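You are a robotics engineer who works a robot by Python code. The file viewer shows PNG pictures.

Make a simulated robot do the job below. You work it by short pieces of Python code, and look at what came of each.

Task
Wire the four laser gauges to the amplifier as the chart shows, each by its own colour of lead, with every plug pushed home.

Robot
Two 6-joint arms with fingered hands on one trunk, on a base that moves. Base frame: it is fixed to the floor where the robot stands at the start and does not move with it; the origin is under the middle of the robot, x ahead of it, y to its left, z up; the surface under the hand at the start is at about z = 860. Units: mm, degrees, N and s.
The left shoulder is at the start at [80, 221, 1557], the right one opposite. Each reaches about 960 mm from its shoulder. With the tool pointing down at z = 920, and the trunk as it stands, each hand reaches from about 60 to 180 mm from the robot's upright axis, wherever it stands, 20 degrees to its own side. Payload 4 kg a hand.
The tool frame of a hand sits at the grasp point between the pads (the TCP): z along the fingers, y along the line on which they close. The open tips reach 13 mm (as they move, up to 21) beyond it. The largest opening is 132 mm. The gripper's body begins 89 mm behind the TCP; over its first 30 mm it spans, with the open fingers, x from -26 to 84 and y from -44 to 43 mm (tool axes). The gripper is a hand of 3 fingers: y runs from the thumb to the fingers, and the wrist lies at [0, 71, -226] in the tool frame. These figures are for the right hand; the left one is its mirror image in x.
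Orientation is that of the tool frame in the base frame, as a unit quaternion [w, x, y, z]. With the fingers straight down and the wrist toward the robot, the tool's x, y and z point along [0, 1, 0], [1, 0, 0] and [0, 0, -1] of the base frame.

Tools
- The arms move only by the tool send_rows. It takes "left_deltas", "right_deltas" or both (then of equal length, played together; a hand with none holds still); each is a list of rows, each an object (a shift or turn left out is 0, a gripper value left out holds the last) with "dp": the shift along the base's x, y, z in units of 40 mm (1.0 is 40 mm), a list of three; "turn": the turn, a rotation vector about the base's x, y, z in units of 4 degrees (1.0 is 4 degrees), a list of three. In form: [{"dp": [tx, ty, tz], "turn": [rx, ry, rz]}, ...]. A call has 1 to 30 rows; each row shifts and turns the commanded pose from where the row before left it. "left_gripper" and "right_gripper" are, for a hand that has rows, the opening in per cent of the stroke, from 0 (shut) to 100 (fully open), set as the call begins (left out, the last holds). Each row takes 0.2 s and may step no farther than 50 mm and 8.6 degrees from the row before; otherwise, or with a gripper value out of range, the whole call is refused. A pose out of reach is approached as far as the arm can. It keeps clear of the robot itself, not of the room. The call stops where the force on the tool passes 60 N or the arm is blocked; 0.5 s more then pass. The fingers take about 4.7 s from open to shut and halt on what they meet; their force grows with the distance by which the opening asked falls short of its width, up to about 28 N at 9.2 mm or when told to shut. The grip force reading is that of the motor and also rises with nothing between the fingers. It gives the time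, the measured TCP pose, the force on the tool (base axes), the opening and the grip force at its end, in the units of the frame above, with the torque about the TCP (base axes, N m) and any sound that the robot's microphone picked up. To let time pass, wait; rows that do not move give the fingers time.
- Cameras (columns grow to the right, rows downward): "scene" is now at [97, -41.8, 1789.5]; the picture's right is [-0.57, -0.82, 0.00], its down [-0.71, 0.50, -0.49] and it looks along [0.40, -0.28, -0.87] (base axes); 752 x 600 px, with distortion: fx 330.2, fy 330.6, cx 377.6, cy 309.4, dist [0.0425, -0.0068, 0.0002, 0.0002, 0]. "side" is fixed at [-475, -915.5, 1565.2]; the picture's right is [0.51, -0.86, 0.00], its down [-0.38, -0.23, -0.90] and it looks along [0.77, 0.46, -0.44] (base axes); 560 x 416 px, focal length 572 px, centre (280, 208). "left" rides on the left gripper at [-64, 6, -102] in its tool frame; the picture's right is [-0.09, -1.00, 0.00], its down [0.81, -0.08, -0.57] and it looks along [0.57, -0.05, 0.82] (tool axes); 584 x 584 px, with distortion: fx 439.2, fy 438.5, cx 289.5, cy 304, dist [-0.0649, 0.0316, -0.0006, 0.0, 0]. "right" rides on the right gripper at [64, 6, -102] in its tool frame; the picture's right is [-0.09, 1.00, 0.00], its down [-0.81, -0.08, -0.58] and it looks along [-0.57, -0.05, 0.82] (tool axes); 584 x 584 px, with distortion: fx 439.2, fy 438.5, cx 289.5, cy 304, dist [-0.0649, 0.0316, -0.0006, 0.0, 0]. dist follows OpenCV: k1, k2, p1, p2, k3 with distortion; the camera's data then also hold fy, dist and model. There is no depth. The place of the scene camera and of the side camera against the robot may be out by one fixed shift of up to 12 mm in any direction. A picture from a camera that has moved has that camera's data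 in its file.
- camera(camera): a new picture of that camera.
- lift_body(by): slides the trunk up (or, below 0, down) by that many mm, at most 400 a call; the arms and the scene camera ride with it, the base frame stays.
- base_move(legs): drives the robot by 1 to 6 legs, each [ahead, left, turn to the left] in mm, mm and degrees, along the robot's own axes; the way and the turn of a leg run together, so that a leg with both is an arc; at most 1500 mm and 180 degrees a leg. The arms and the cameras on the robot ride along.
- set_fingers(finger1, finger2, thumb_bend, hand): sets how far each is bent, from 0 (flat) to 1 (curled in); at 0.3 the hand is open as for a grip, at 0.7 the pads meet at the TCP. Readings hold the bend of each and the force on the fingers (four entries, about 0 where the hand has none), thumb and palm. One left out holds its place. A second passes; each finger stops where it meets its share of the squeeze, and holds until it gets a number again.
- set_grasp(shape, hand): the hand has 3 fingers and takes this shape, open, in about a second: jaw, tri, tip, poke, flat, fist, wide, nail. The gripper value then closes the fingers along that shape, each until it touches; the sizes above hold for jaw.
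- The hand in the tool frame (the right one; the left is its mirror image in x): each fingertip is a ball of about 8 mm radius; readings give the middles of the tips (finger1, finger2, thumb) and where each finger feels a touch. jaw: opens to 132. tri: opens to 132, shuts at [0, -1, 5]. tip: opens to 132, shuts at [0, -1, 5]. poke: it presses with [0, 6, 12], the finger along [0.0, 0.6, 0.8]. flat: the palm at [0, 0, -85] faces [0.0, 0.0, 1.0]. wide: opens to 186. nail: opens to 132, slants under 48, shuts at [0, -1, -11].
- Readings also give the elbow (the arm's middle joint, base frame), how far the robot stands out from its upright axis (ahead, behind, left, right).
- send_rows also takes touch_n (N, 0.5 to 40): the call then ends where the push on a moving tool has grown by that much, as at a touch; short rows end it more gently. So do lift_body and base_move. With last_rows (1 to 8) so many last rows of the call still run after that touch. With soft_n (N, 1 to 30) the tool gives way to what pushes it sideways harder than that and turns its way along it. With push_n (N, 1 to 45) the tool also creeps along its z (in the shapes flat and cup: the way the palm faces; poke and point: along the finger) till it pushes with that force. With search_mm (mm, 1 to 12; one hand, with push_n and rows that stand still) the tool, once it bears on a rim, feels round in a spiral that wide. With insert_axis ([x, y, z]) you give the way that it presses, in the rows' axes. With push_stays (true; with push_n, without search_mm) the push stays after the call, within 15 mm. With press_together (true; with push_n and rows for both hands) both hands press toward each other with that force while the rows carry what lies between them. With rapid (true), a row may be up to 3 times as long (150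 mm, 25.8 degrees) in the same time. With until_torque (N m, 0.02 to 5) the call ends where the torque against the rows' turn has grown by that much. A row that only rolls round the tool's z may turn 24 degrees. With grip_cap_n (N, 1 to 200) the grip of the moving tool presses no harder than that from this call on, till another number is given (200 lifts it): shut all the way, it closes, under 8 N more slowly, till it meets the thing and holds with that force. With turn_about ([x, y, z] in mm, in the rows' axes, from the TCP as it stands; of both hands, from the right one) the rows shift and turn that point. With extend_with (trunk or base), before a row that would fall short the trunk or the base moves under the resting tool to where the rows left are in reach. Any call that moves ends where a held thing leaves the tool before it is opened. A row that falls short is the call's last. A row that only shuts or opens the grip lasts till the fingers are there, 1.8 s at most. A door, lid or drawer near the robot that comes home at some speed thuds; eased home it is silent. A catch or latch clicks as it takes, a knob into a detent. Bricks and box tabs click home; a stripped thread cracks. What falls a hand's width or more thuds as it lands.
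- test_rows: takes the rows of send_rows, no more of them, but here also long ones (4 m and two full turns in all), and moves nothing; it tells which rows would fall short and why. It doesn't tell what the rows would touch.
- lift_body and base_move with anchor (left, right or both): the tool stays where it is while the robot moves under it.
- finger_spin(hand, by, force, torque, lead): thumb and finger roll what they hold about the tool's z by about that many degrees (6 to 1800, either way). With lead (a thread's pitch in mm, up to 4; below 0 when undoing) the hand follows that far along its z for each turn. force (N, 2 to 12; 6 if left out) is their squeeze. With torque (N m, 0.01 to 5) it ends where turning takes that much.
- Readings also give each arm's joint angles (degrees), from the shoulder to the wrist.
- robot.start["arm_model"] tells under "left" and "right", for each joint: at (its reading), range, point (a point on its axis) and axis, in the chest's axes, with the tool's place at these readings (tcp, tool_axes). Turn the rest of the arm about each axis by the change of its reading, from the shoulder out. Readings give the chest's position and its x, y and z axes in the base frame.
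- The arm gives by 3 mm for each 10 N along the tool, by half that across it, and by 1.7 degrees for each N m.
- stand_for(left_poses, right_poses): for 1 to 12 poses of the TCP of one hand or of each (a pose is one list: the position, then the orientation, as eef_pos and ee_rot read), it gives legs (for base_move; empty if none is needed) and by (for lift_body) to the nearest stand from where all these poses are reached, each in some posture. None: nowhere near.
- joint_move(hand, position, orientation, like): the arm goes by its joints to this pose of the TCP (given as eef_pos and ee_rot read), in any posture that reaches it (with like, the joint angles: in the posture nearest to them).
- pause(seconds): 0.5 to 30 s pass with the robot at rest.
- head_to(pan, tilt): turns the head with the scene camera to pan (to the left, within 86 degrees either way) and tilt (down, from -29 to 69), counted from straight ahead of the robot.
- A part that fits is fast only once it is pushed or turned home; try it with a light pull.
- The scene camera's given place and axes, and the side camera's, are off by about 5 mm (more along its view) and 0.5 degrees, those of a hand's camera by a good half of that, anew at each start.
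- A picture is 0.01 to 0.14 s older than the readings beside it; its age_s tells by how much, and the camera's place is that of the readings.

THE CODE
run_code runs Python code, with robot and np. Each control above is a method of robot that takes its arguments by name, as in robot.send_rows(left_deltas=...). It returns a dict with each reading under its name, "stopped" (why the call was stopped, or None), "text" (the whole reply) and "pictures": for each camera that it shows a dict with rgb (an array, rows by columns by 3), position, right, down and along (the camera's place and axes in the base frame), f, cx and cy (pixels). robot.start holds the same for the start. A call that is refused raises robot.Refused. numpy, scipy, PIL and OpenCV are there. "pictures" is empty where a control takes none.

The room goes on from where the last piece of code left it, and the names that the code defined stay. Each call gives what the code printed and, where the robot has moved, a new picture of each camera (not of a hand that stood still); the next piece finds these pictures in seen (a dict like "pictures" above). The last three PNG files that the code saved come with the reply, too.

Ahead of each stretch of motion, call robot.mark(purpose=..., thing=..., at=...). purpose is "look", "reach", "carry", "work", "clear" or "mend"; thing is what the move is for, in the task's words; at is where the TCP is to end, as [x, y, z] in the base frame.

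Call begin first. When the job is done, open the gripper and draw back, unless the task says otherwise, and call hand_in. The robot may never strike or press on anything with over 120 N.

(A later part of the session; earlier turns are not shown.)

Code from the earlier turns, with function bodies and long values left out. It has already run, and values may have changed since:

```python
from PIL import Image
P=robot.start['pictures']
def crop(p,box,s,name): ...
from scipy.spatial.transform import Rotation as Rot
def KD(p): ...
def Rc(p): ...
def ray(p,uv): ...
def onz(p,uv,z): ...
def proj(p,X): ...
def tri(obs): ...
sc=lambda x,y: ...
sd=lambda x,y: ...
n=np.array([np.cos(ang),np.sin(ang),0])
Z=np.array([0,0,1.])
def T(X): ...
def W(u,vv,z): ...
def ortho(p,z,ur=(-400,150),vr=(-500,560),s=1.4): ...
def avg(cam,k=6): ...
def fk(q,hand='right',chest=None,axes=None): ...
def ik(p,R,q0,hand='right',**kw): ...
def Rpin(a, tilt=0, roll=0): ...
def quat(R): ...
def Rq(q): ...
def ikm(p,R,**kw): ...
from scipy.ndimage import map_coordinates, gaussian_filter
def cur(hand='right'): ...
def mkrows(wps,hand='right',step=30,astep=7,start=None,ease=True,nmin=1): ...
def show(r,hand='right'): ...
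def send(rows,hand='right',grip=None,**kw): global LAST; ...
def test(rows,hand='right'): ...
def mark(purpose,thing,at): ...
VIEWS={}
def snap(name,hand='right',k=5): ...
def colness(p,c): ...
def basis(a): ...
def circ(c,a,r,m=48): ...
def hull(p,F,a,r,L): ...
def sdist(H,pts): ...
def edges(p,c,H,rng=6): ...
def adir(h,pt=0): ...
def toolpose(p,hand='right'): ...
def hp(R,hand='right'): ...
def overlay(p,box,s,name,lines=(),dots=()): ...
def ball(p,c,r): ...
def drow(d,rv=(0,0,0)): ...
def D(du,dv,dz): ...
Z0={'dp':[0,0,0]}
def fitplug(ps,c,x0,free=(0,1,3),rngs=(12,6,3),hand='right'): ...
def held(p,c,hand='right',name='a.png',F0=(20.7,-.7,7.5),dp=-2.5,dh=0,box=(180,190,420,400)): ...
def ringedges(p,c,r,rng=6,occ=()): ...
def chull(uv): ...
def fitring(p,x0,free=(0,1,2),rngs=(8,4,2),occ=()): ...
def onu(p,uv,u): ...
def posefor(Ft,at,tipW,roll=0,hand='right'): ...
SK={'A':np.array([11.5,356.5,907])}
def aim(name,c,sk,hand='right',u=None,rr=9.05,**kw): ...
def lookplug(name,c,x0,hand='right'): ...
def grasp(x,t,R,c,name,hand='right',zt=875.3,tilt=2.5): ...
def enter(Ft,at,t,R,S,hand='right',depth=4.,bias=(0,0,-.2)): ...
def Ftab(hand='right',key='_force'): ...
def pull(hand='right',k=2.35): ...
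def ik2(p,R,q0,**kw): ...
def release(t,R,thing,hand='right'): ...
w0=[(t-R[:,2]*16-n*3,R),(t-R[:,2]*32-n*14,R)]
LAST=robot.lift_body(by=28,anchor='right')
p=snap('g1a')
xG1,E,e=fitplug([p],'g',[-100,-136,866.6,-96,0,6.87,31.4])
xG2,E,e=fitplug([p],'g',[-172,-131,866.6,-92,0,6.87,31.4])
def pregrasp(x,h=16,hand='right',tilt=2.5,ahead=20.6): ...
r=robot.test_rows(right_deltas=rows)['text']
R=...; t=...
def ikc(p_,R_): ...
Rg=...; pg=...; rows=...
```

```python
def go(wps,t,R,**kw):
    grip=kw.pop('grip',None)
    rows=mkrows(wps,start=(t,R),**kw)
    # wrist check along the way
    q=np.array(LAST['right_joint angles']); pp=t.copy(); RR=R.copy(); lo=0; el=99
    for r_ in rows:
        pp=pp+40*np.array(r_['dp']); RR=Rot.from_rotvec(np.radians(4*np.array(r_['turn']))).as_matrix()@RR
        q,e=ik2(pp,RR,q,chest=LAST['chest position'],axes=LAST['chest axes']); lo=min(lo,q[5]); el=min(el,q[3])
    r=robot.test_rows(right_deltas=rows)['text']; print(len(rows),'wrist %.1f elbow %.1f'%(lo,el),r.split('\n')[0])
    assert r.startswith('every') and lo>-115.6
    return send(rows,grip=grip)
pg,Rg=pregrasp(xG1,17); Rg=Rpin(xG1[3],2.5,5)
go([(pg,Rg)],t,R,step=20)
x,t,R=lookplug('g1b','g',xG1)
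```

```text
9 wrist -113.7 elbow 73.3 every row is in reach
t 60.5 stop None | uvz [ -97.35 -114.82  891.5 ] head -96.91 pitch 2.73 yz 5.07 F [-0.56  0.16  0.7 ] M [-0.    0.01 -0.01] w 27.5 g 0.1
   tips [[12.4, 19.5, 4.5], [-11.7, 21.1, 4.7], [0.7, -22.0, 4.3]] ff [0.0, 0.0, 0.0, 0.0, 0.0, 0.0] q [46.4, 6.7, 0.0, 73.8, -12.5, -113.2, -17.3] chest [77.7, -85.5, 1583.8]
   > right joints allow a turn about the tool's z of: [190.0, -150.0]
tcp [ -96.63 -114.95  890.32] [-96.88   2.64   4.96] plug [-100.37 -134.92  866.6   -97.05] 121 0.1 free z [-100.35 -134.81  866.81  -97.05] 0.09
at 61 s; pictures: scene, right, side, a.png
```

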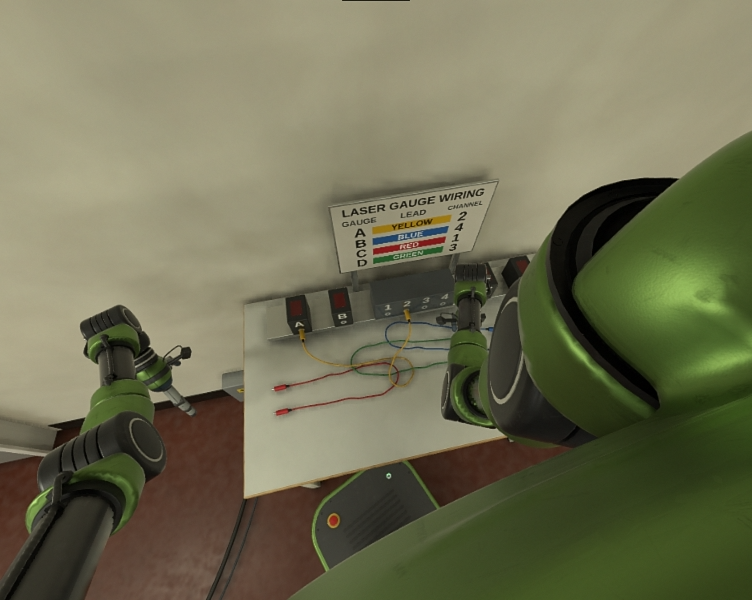

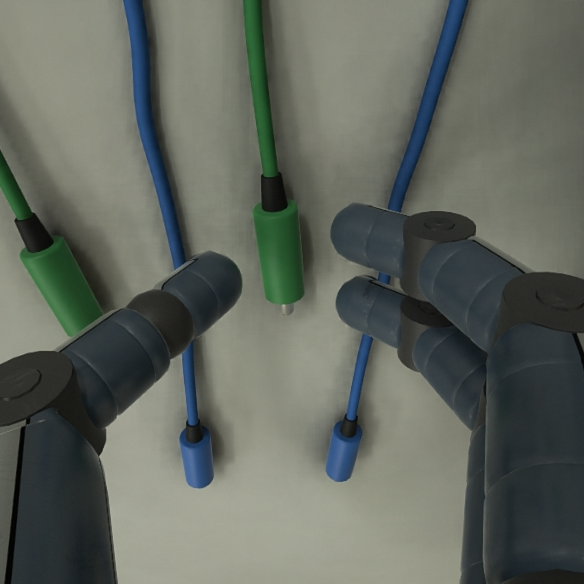

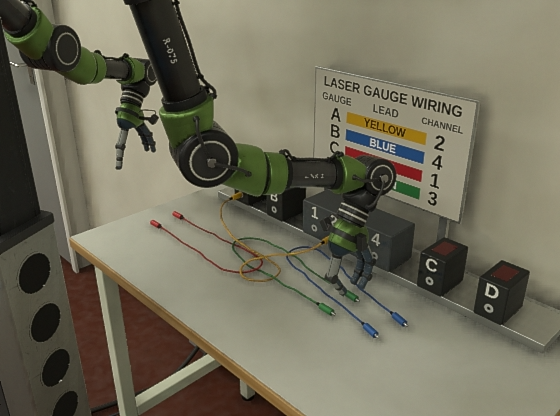

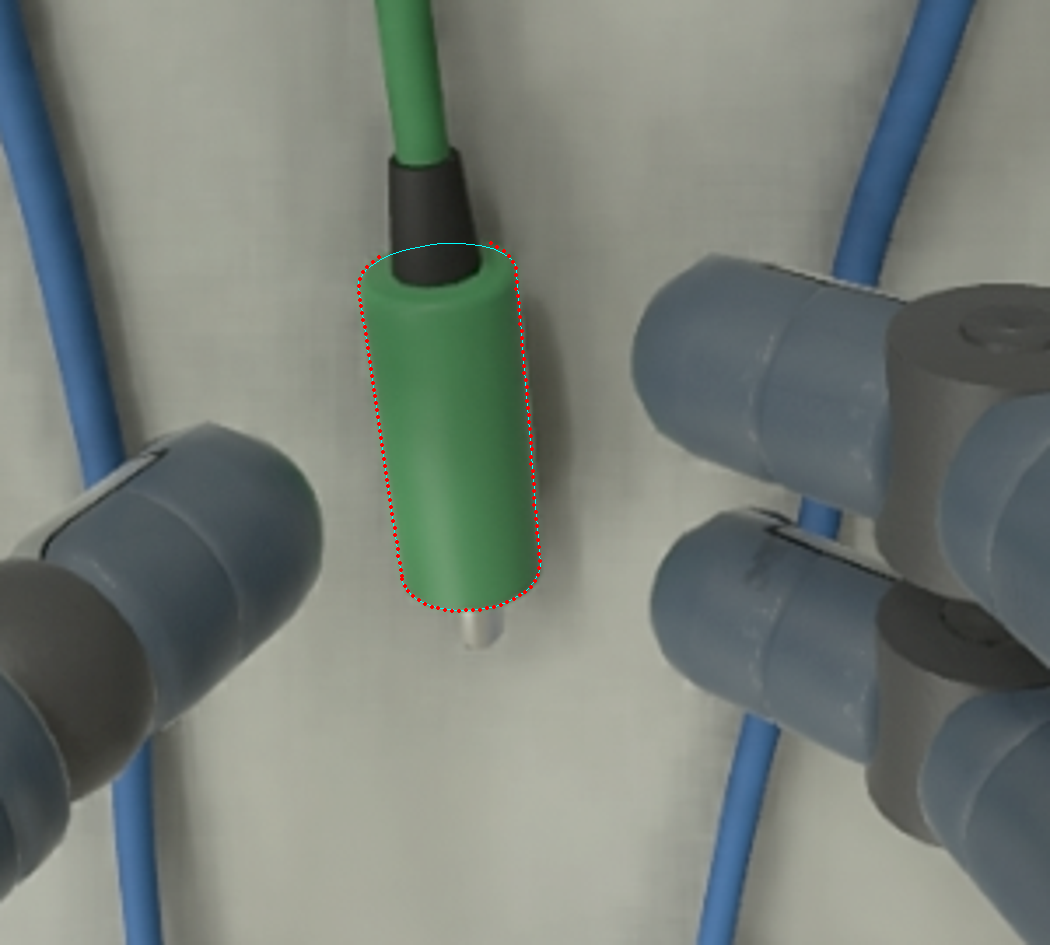

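```python
def grasp(x,t,R,c,name,zt=875.2,tilt=2.5,roll=0,rollmid=0):
    pg,Rg=pregrasp(x,0,tilt=tilt); pg[2]=zt
    go([(pg+Z*8,Rpin(x[3],tilt,rollmid)),(pg,Rpin(x[3],tilt,roll))],t,R,step=6,grip=17)
    send([Z0]*3,push_n=3)
    send([Z0]*4,grip=0)
    p=snap(name); return held(p,c,dh=-2.5)+toolpose(p)
p=VIEWS['g1b']
xB1,E,e=fitplug([p],'b',[-100,-252,866.6,-103,0,6.87,31.2]); print(xB1,len(E[0]),e)
xB2,E,e=fitplug([p],'b',[-166,-235,866.6,-105,0,6.87,31.2]); print(xB2,len(E[0]),e)
mark('reach','green lead, first plug',pregrasp(x,0)[0])
Ft,at,t,R=grasp(x,t,R,'g','g1c',roll=.5,rollmid=3)
```

```text
[ -97.5  -251.35  866.6  -105.52    0.      6.87   31.2 ] 69 0.14065536758641106
[-164.79 -232.36  866.6  -105.36    0.      6.87   31.2 ] 70 0.12299284951844086
5 wrist -113.3 elbow 64.4 every row is in reach
t 61.9 stop None | uvz [ -97.3  -113.47  877.9 ] head -97.19 pitch 2.32 yz 0.79 F [-0.25  0.14  0.2 ] M [-0.01  0.01  0.03] w 22.3 g 0.1
   tips [[11.9, 19.1, 4.6], [-12.4, 19.0, 4.6], [0.8, -20.0, 4.2]] ff [0.0, 0.0, 0.1, 0.1, 0.0, 0.1] q [45.9, 10.3, 0.0, 66.1, -12.6, -113.5, -16.0] chest [77.9, -85.6, 1583.8]
   > right joints allow a turn about the tool's z of: [190.0, -150.0]
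t 63.0 stop None | uvz [ -96.99 -113.48  875.1 ] head -97.19 pitch 2.39 yz 0.88 F [-0.44  0.09  1.6 ] M [0.01 0.01 0.04] w 22.4 g 0.1
   tips [[11.9, 19.1, 4.6], [-12.4, 19.0, 4.6], [0.8, -20.0, 4.2]] ff [0.4, 0.0, 0.0, 0.0, 1.3, 0.0] q [45.9, 10.6, 0.0, 65.3, -12.5, -112.9, -15.9] chest [77.5, -85.2, 1583.9]
   > left_mean force: [-0.23, -0.05, -0.14]
   > right_mean force: [0.06, -0.03, 0.58]
   > right_touch: [[15.8, 17.9, 14.0], -, [4.5, -22.1, 13.8]]
   > right joints allow a turn about the tool's z of: [190.0, -150.0]
t 64.8 stop None | uvz [ -96.89 -113.46  874.7 ] head -97.19 pitch 2.32 yz 0.79 F [ 0.9  -0.27  1.6 ] M [ 0.   -0.01  0.01] w 10.7 g 27.9
   tips [[11.8, 12.3, 5.7], [-12.2, 11.4, 5.3], [-0.1, -11.3, 2.0]] ff [13.5, 12.4, 0.1, 0.1, 23.6, 0.0] q [45.9, 10.5, 0.0, 65.3, -12.5, -112.9, -15.9] chest [77.7, -85.4, 1583.8]
   > left_mean force: [-0.04, 0.15, -0.06]
   > right_mean force: [-0.05, -0.01, 1.75]
   > right_touch: [[11.1, 6.7, 5.8], [-11.3, 6.6, 6.4], [0.1, -7.0, 4.9]]
   > right joints allow a turn about the tool's z of: [190.0, -150.0]
tcp [ -97.57 -114.9   873.38] [-97.26   2.21   0.75] plug [-101.12 -135.5   866.89  -98.37   -0.17] n 50 e 0.09 | in tool F [-20.62  -1.01   7.28] ang y,z [-1.13  2.37] tip [-30.6   -1.21   7.69] px [291.68 324.92] [283.7  237.56]
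at 65 s; pictures: scene, right, side, a.png
```

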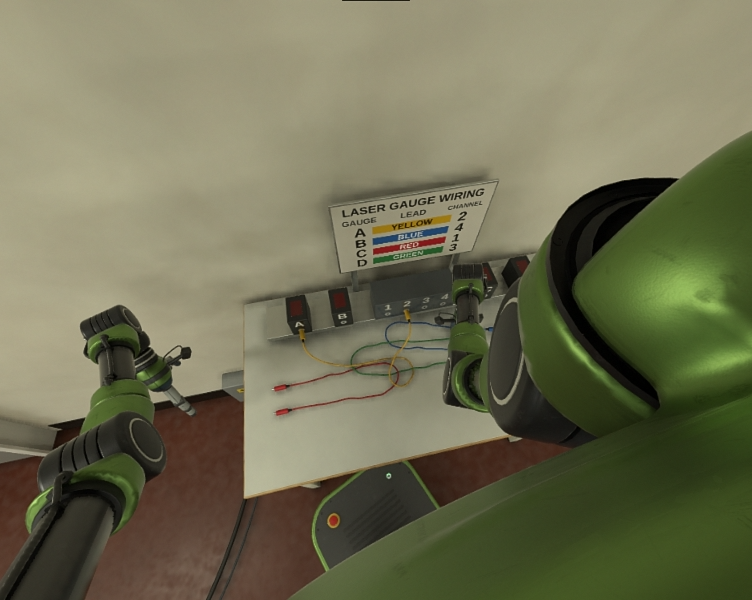

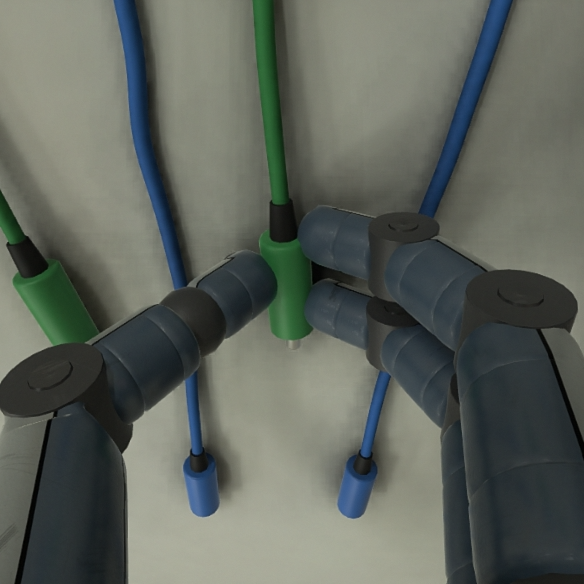

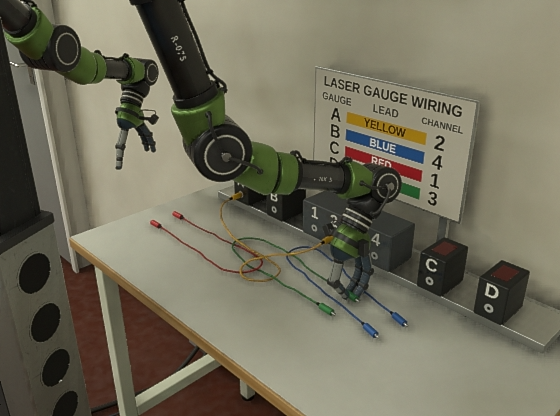

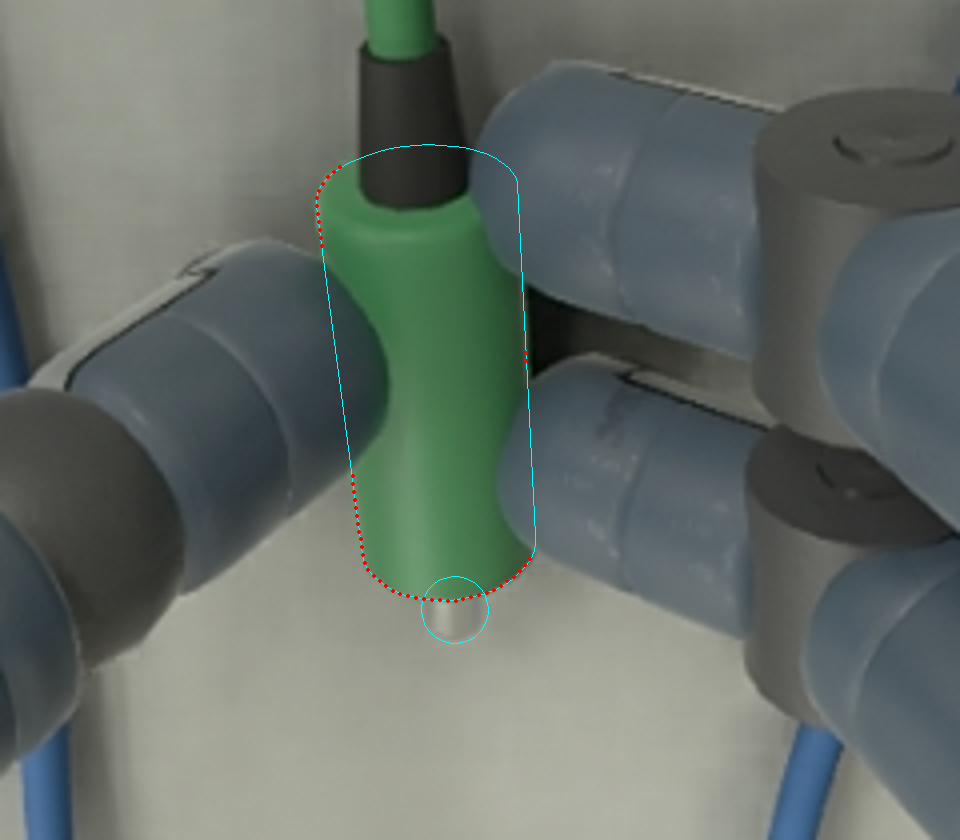

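```python
def aimk(name,c,sk,Ft,at): return aim(name,c,sk,F0=(-Ft[0],Ft[1],Ft[2]),dh=np.degrees(np.arcsin(at[1])),dp=-np.degrees(np.arcsin(at[2])))
SK['3']=np.array([10,-34,907.])
pp,RR=posefor(Ft,at,W(*SK['3'])-n*14,0)
mark('carry','green plug to channel 3',pp+n*24)
go([(t+Z*16,Rpin(-93,2.5,5)),(W(-85,-85,912),Rpin(-45,2.5,3)),(pp+D(-14,-5,1),Rpin(-4,2.5)),(pp,RR)],t,R,step=14)
Ft,at,t,R,S=aimk('g1d','g',SK['3'],Ft,at)
```

```text
17 wrist -112.9 elbow 67.2 every row is in reach
t 68.7 stop None | uvz [-36.49 -32.53 913.8 ] head 1.19 pitch 2.43 yz -0.05 F [ 0.45 -0.5   0.1 ] M [-0.02  0.   -0.02] w 10.5 g 27.7
   tips [[12.4, 10.8, 5.2], [-12.2, 11.4, 5.3], [0.6, -11.6, 3.9]] ff [13.1, 11.2, 0.1, 0.0, 22.6, 0.1] q [25.5, 0.3, 0.0, 84.5, -40.2, -81.7, -87.8] chest [77.9, -85.1, 1583.8]
   > right_touch: [[10.4, 7.8, 5.8], [-10.6, 5.7, 6.3], [0.1, -7.3, 4.1]]
   > right joints allow a turn about the tool's z of: [70.0, -70.0]
tcp [-35.82 -33.06 913.33] [ 1.15  2.44 -0.06] plug [-14.25 -33.76 906.18   0.39   1.35] n 53 e 0.11 | in tool F [-21.23  -1.12   8.06] ang y,z [-0.75  1.1 ] tip [-31.23  -1.25   8.25] px [291.51 324.95] [282.83 237.17]
ring [ 11.14 -33.7  907.2 ] 90 0.15 | socket - tip [15.39 -0.02  0.79]
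at 69 s; pictures: scene, right, side, a.png
```

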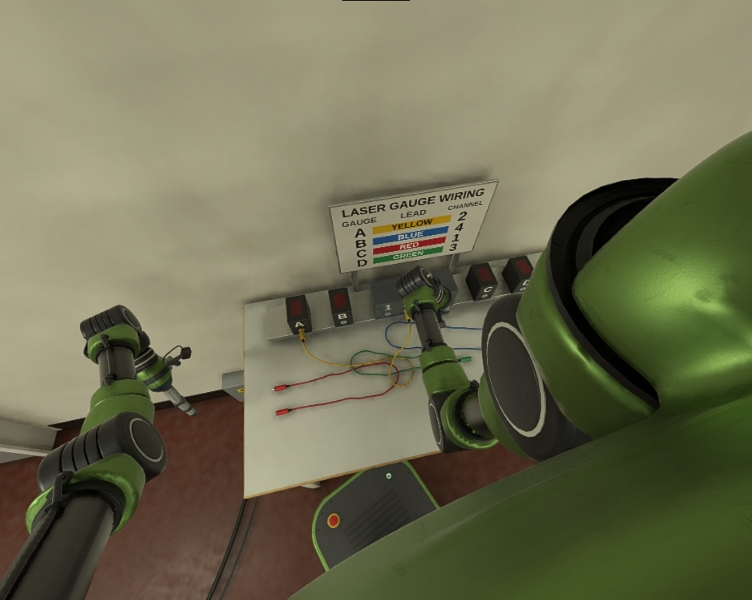

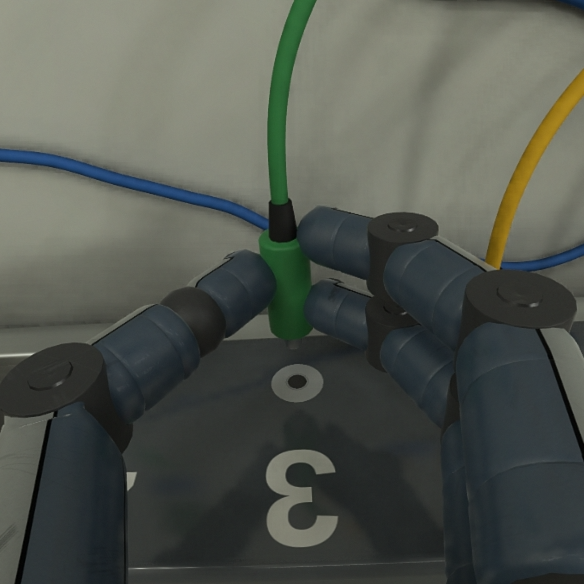

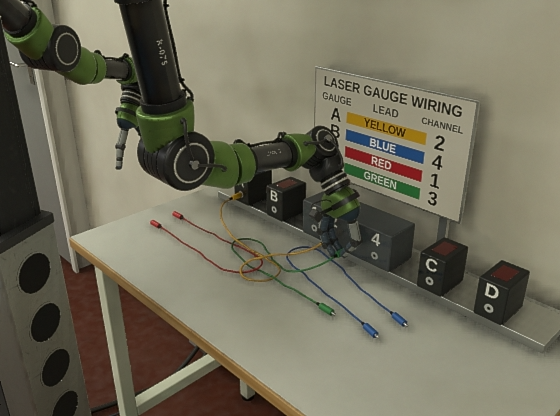

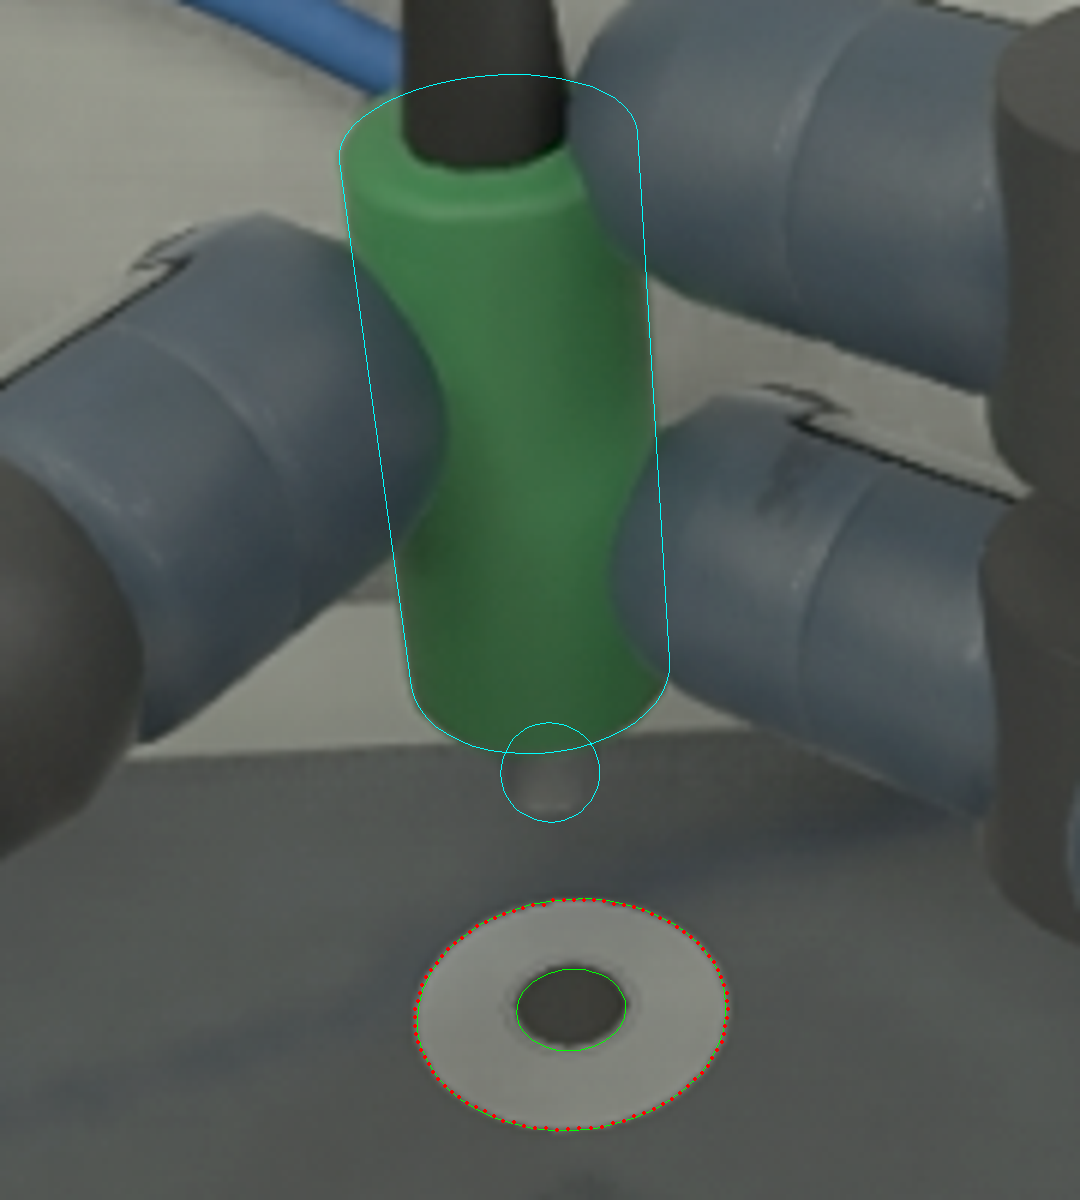

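```python
def ringedges(p,c,r,rng=6,occ=()):
    I=p['rgbf']; G=I.mean(-1); sat=I.max(-1)-I.min(-1)
    uv=proj(p,circ(c,n,r,90)); c0=proj(p,c); out=[]; ts=np.arange(-rng-3,rng+3.01,.25)
    for k,q in enumerate(uv):
        e=uv[(k+1)%90]-uv[k-1]; N=np.array([e[1],-e[0]]); N/=np.linalg.norm(N)
        if N@(q-c0)<0: N=-N
        Q=q+ts[:,None]*N
        if Q.min()<1 or Q.max()>582: continue
        pr=map_coordinates(G,[Q[:,1],Q[:,0]],order=1); st=map_coordinates(sat,[Q[:,1],Q[:,0]],order=1)
        g=pr[:-8]-pr[8:]; g[:8]=0; g[-8:]=0; i=g.argmax()+4
        if i<10 or i>len(ts)-11: continue
        hi,lo=pr[i-10],pr[i+10]
        if hi-lo<10 or lo>.82*hi or st[i-10:i+11].max()>22: continue
        mid=(hi+lo)/2; seg=pr[i-10:i+11]; j=np.where(seg<mid)[0][0]
        out.append(q+(ts[i-10+j-1]+.25*(seg[j-1]-mid)/(seg[j-1]-seg[j]))*N)
    e=np.array(out)
    for o in occ: e=e[sdist(o,e)>0]
    return e
def plugin(nm,c,sk,thing,Ft,at,t,R,S,bias=(0,0,0)):
    SK[sk]=T(S); d0=T(S)-T(t+R@(Ft+at*10))
    mark('work','push the '+thing,t+D(d0[0]+10,d0[1],d0[2]))
    enter(Ft,at,t,R,S,bias=bias)
    Ft,at,t,R,S=aimk(nm+'_in',c,SK[sk],Ft,at)
    d=T(S)-T(t+R@(Ft+at*10)); F=Ftab()
    if d[0]>-2 or np.hypot(d[1],d[2])>1.5: print('NOT IN?'); return False,Ft,at,t,R,S
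    rem=10+d[0]+(10+F[0])/2.35; k=int(np.ceil(rem/.9))
    rows=[drow(D(rem/k,F[1]/8,F[2]/8))]*2+[drow(n*rem/k)]*(k-2)
    r=send(rows,touch_n=15)
    ok='snap' in r['text']
    Ft,at,t,R,S=aimk(nm+'_home',c,SK[sk],Ft,at)
    if ok:
        mark('work','light pull: '+thing,t-n); pull()
        Ft,at,t,R,S=aimk(nm+'_pull',c,SK[sk],Ft,at)
    return ok,Ft,at,t,R,S
ok,Ft,at,t,R,S=plugin('g1','g','3','green plug into channel 3',Ft,at,t,R,S,bias=(0,0,-.1)); print(ok)
Image.fromarray(ortho(avg('side'),870)).save('b.png')
```

```text
t 71.0 stop None | uvz [-17.39 -33.07 916.  ] head 0.73 pitch 1.83 yz 0.12 F [-3.45  0.52 -1.1 ] M [-0.    0.08  0.02] w 10.5 g 27.9
   tips [[12.4, 10.8, 5.2], [-12.2, 11.4, 5.3], [0.6, -11.6, 3.9]] ff [13.2, 11.1, 0.0, 0.0, 22.5, 0.1] q [25.3, 3.8, 0.0, 80.7, -40.1, -82.3, -87.6] chest [77.3, -84.8, 1583.8]
   > right_touch: [[11.3, 6.2, 5.2], [-11.7, 5.8, 5.4], [0.4, -6.7, 4.9]]
   > right joints allow a turn about the tool's z of: [70.0, -70.0]
tcp [-17.55 -32.95 914.22] [0.7  1.78 0.09] plug [  3.57 -33.78 906.73   0.07  -0.04] n 52 e 0.08 | in tool F [-20.87  -1.09   8.14] ang y,z [-0.64  1.81] tip [-30.86  -1.21   8.45] px [291.48 323.9 ] [282.55 236.55]
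ring [ 10.24 -33.7  907.69] 61 0.1 | socket - tip [-3.33  0.06  0.96]
t 73.9 stop None | uvz [ -9.81 -32.37 916.2 ] head 0.62 pitch 1.49 yz 0.07 F [-8.94  0.49  1.6 ] M [ 0.01  0.02 -0.03] w 10.4 g 28.4
   tips [[12.4, 10.8, 5.2], [-12.4, 11.0, 4.3], [0.6, -11.6, 3.9]] ff [12.7, 11.8, 0.1, 0.0, 24.3, 0.0] q [25.2, 5.3, 0.0, 78.7, -40.1, -82.4, -87.3] chest [75.6, -85.2, 1584.2]
   > right_touch: [[11.9, 6.2, 5.2], [-10.8, 6.3, 6.1], [-0.3, -7.4, 5.5]]
   > right joints allow a turn about the tool's z of: [80.0, -70.0]
   > heard: snap
tcp [-11.03 -33.06 914.06] [ 0.56  1.46 -0.01] plug [  9.72 -34.57 906.92  -0.65   1.13] n 46 e 0.09 | in tool F [-20.55  -1.71   7.67] ang y,z [-1.21  0.33] tip [-30.54  -1.93   7.73] px [289.44 324.16] [281.33 235.02]
ring [  9.12 -34.51 908.12] 34 0.06 | socket - tip [-10.6    0.18   1.  ]
t 75.1 stop None | uvz [-10.6  -32.48 914.8 ] head 0.62 pitch 1.93 yz 0.25 F [ 1.72  0.15 -0.9 ] M [-0.04 -0.01  0.  ] w 10.4 g 28.1
   tips [[12.4, 10.8, 5.2], [-12.3, 11.3, 5.4], [0.6, -11.6, 3.9]] ff [11.9, 11.2, 0.1, 0.0, 22.5, 0.0] q [25.3, 4.7, 0.0, 79.7, -40.1, -82.2, -87.4] chest [78.2, -83.1, 1584.4]
   > left_mean force: [-0.11, -0.05, -0.23]
   > right_mean force: [0.96, 0.59, -0.21]
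   > right_touch: [[9.6, 6.2, 5.2], [-11.0, 6.2, 5.9], [-0.5, -6.9, 5.7]]
   > right joints allow a turn about the tool's z of: [70.0, -70.0]
tcp [-10.29 -31.44 914.33] [0.73 1.78 0.06] plug [ 11.   -32.72 906.91  -0.19   0.31] n 46 e 0.11 | in tool F [-21.02  -1.56   8.08] ang y,z [-0.93  1.47] tip [-31.02  -1.72   8.34] px [290.06 324.51] [281.49 236.94]
ring [ 10.05 -32.58 908.38] 36 0.1 | socket - tip [-10.94   0.16   1.42]
True
at 75 s; pictures: scene, right, side, a.png, b.png
```

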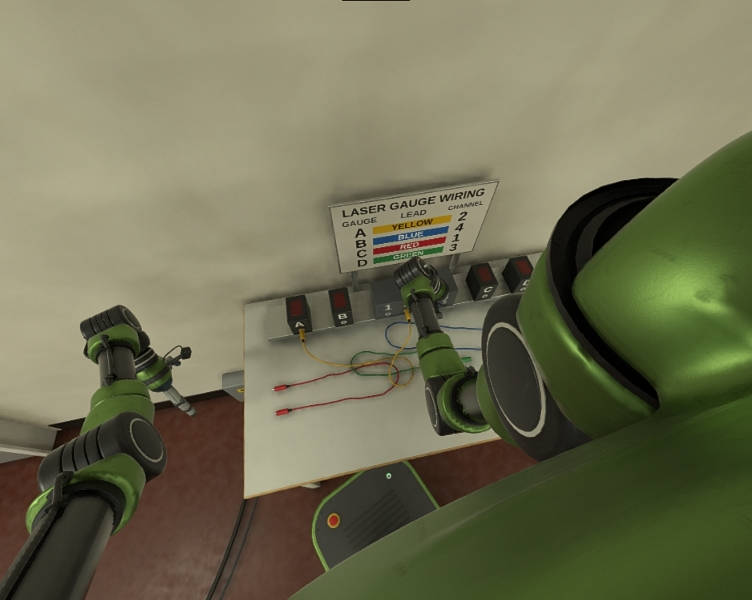

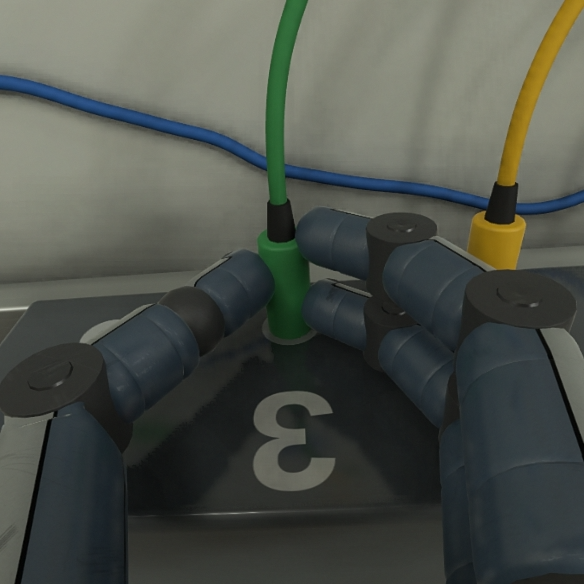

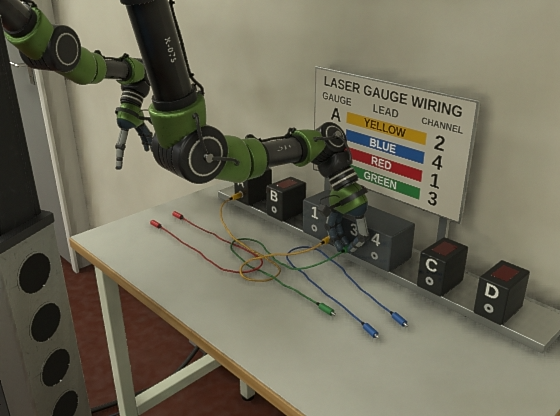

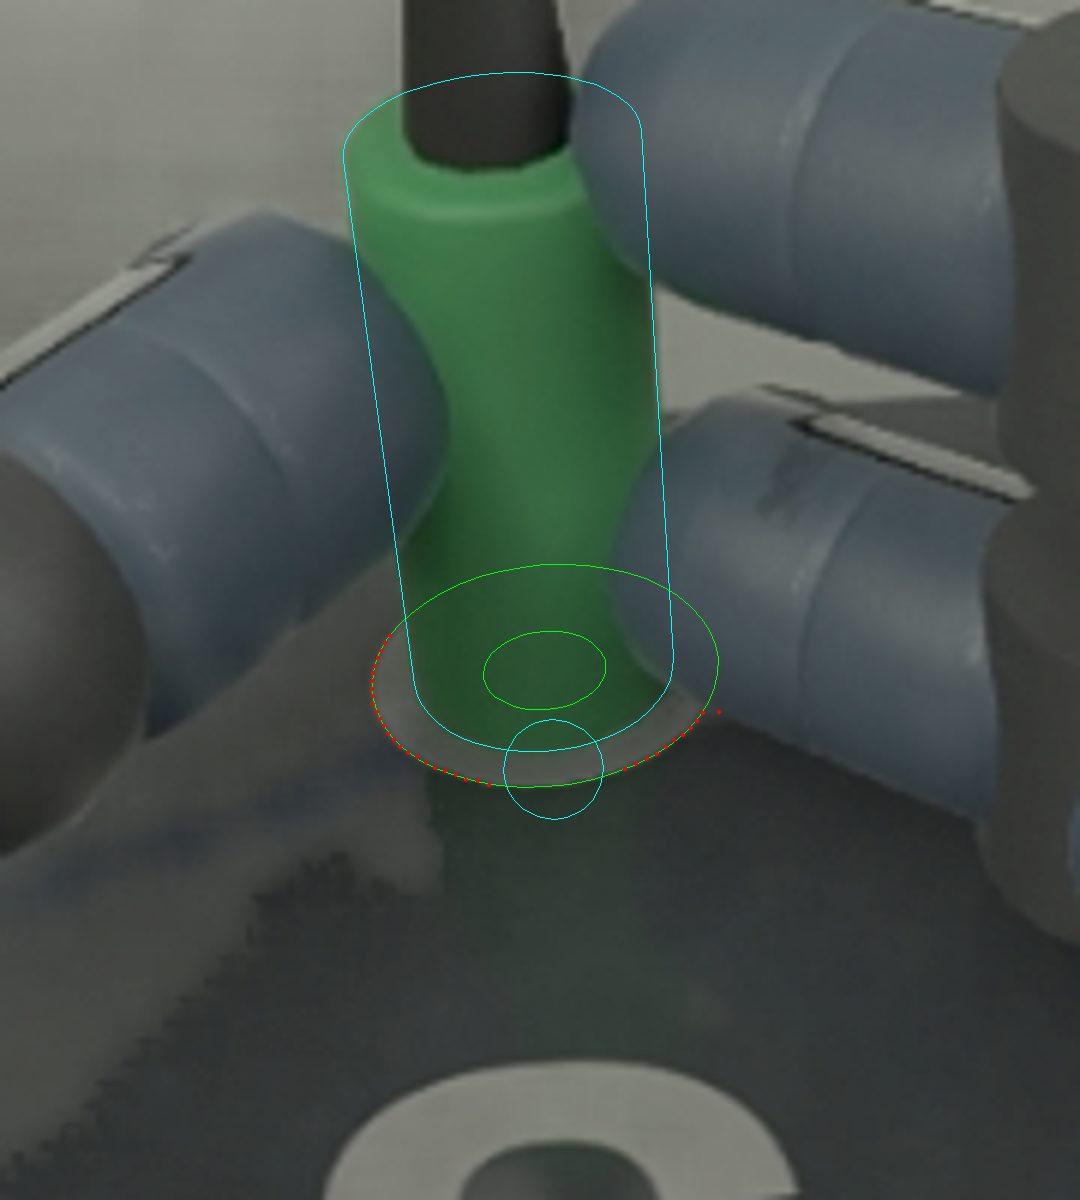

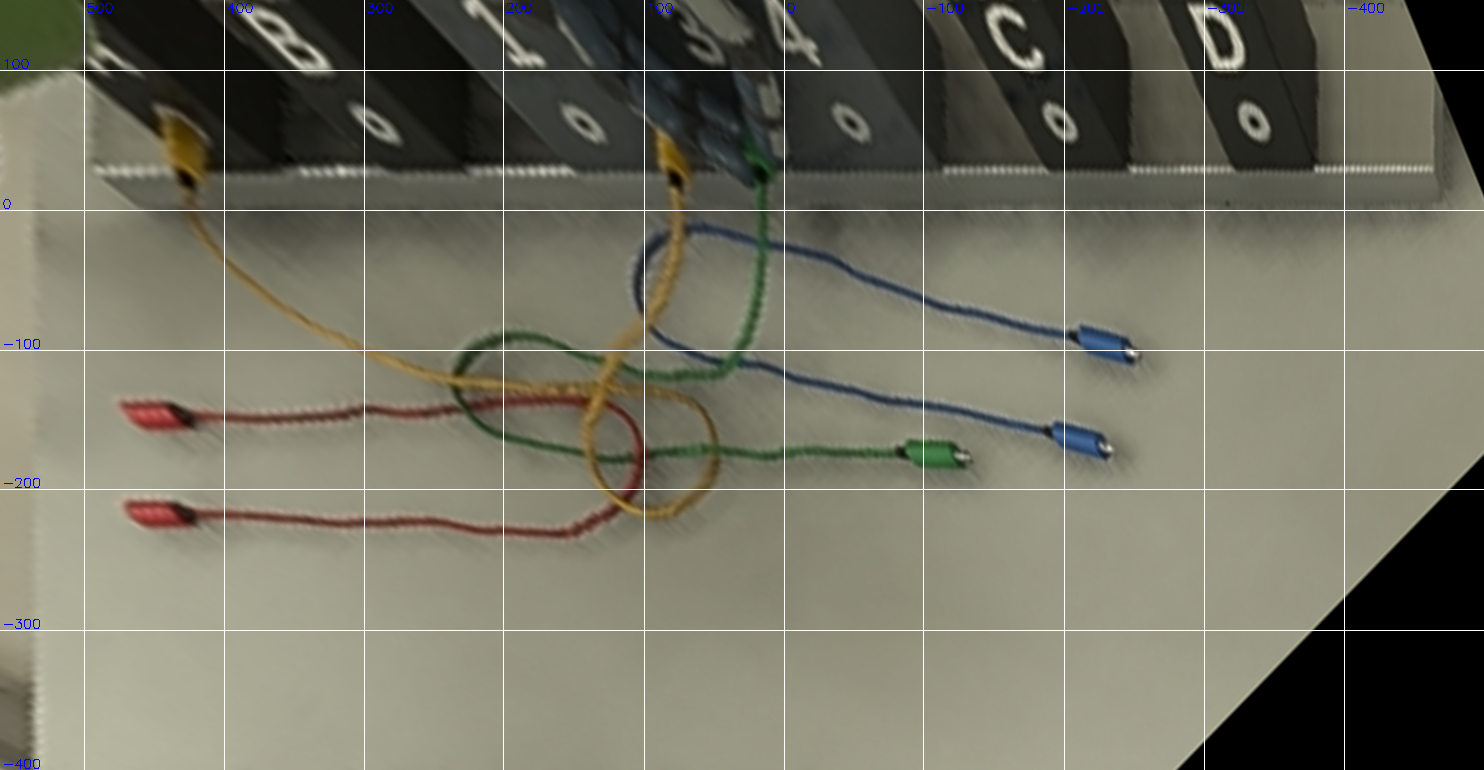

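```python
send([drow(-n*.4)]*2+[Z0]*2)
assert Ftab(key='_mean force')[0]>1.5
w=release(t,R,'green plug in channel 3')
pg,Rg=pregrasp(xB1,17); Rg=Rpin(xB1[3],2.5,2)
mark('reach','blue lead, first plug',pg-Z*17)
go(w+[(W(-70,-150,935),Rpin(-60,2.5,2)),(pg+Z*12,Rg),(pg,Rg)],t,R,step=20)
x,t,R=lookplug('b1b','b',xB1)
```

```text
t 76.0 stop None | uvz [-10.89 -32.56 915.  ] head 0.85 pitch 2.05 yz 0.26 F [ 5.28  1.53 -1.6 ] M [0.02 0.01 0.  ] w 10.3 g 28.0
   tips [[12.4, 10.8, 5.2], [-12.3, 11.3, 5.4], [0.6, -11.6, 3.9]] ff [11.8, 11.2, 0.0, 0.0, 21.9, 0.1] q [25.3, 4.5, 0.0, 80.0, -40.1, -82.1, -87.4] chest [79.1, -86.5, 1584.4]
   > left_mean force: [-0.36, -0.19, 0.14]
   > right_mean force: [4.21, -0.55, -1.19]
   > right_touch: [[9.4, 5.9, 4.8], [-11.1, 5.8, 6.2], [0.5, -7.1, 6.3]]
   > right joints allow a turn about the tool's z of: [70.0, -70.0]
t 78.5 stop None | uvz [-12.06 -31.32 915.1 ] head 0.73 pitch 1.95 yz 0.13 F [ 0.03 -0.1  -0.3 ] M [-0.02 -0.01  0.03] w 27.4 g 0.1
   tips [[11.9, 21.3, 5.1], [-11.7, 21.1, 5.1], [0.1, -22.4, 3.8]] ff [0.0, 0.0, 0.0, 0.0, 0.1, 0.0] q [25.3, 4.4, 0.0, 80.0, -40.1, -82.2, -87.4] chest [77.9, -84.7, 1584.5]
   > right joints allow a turn about the tool's z of: [70.0, -70.0]
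20 wrist -111.9 elbow 51.4 every row is in reach
t 82.9 stop None | uvz [ -92.15 -230.05  891.9 ] head -105.45 pitch 2.42 yz 1.92 F [-0.46  0.19  0.  ] M [ 0.01 -0.05  0.  ] w 27.4 g 0.1
   tips [[11.9, 21.3, 5.1], [-11.7, 21.1, 5.1], [0.1, -22.4, 3.8]] ff [0.0, 0.0, 0.0, 0.0, 0.0, 0.0] q [59.5, 21.5, 0.0, 52.8, -15.5, -109.3, -20.7] chest [78.4, -86.4, 1584.7]
   > right joints allow a turn about the tool's z of: [200.0, -150.0]
tcp [ -92.87 -230.95  889.51] [-105.37    2.46    1.69] plug [ -97.76 -249.43  866.6  -105.54] 122 0.08 free z [ -97.78 -249.5   866.48 -105.55] 0.08
at 83 s; pictures: scene, right, side, a.png
```

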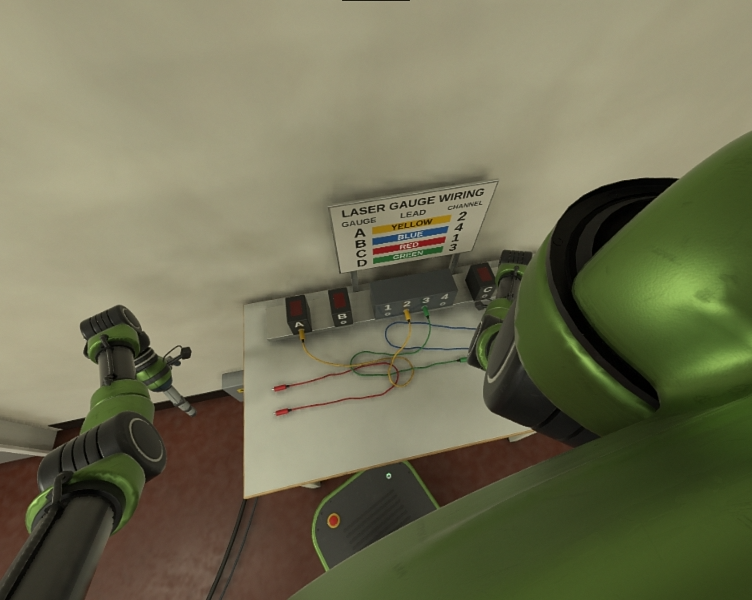

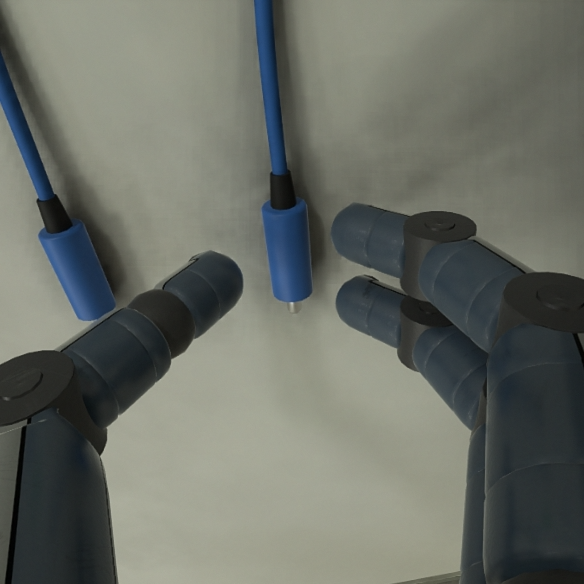

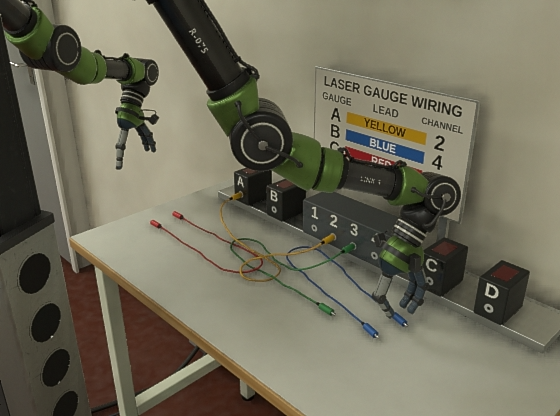

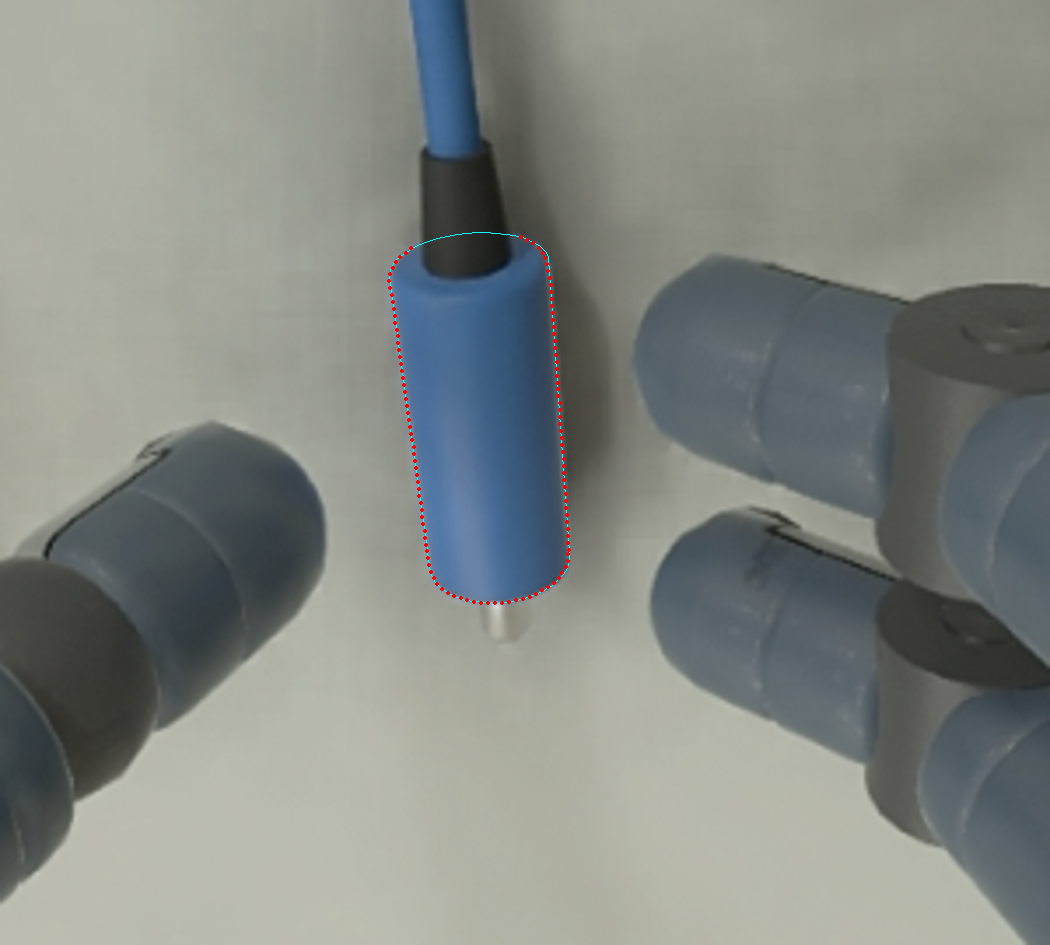

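```python
Ft,at,t,R=grasp(x,t,R,'b','b1c',zt=874.6,roll=.3,rollmid=1)
def gripok(Ft,at): 
    ff=LAST['right_finger forces']; return 19.5<-Ft[0]<23 and Ft[2]<9.5 and min(ff[0],ff[1])>6 and abs(at[1])<.12
assert gripok(Ft,at)
SK['4']=np.array([10.3,-93.7,907.3])
pp,RR=posefor(Ft,at,W(*SK['4'])-n*14,0)
mark('carry','blue plug to channel 4',pp+n*24)
go([(t+Z*18,Rpin(-102,2.5,2)),(W(-72,-190,914),Rpin(-45,2.5,1)),(pp+D(-12,-10,1),Rpin(-3,2.5)),(pp,RR)],t,R,step=15)
Ft,at,t,R,S=aimk('b1d','b',SK['4'],Ft,at)
```

```text
5 wrist -108.5 elbow 43.7 every row is in reach
t 84.3 stop None | uvz [ -91.04 -231.1   875.9 ] head -105.68 pitch 2.39 yz 0.49 F [-0.41 -0.01  0.  ] M [ 0.01 -0.01  0.  ] w 21.5 g 0.0
   tips [[12.3, 18.9, 5.1], [-12.1, 19.0, 6.2], [-0.2, -20.1, 4.7]] ff [0.0, 0.0, 0.1, 0.1, 0.0, 0.0] q [59.2, 24.3, 0.0, 45.4, -15.2, -106.1, -19.1] chest [78.4, -86.4, 1584.7]
   > right joints allow a turn about the tool's z of: [200.0, -150.0]
t 85.3 stop None | uvz [ -89.49 -231.09  875.8 ] head -105.68 pitch 2.54 yz 0.53 F [ 0.2  -0.36  3.3 ] M [0.04 0.06 0.02] w 21.4 g 0.0
   tips [[12.3, 18.9, 5.1], [-12.1, 19.0, 6.2], [-0.2, -20.1, 4.7]] ff [0.6, 0.0, 0.1, 0.0, 2.9, 0.1] q [59.3, 24.8, 0.0, 44.3, -15.2, -105.4, -18.9] chest [77.9, -86.0, 1584.8]
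   > left_mean force: [-0.26, 0.11, -0.16]
   > right_mean force: [-0.14, -0.13, 0.9]
   > right_touch: [[16.0, 17.8, 15.3], -, [5.2, -21.9, 15.3]]
   > right joints allow a turn about the tool's z of: [200.0, -150.0]
t 87.0 stop None | uvz [ -89.47 -230.78  875.3 ] head -105.68 pitch 2.44 yz 0.59 F [ 1.05 -0.44  3.1 ] M [ 0.02 -0.03 -0.02] w 10.1 g 28.1
   tips [[12.1, 12.1, 4.9], [-12.1, 11.2, 5.0], [-0.2, -12.5, 2.8]] ff [13.9, 13.4, 0.0, 0.0, 25.1, 0.1] q [59.3, 24.6, 0.0, 44.5, -15.1, -105.4, -18.9] chest [78.4, -86.2, 1584.7]
   > left_mean force: [-0.09, 0.36, -0.13]
   > right_mean force: [0.08, -0.1, 2.97]
   > right_touch: [[11.2, 6.9, 5.6], [-10.5, 6.1, 5.8], [-0.2, -6.7, 5.2]]
   > right joints allow a turn about the tool's z of: [200.0, -150.0]
tcp [ -91.14 -230.53  872.78] [-105.79    2.3     0.67] plug [ -97.85 -249.07  866.84 -107.76   -1.48] n 61 e 0.08 | in tool F [-19.41  -1.49   6.71] ang y,z [-2.01  3.75] tip [-29.38  -1.85   7.36] px [289.81 323.12] [283.21 235.93]
Traceback (most recent call last):
  File "code33", line 5, in <module>
    assert gripok(Ft,at)
           ~~~~~~^^^^^^^
AssertionError
at 87 s; pictures: scene, right, side, a.png
```

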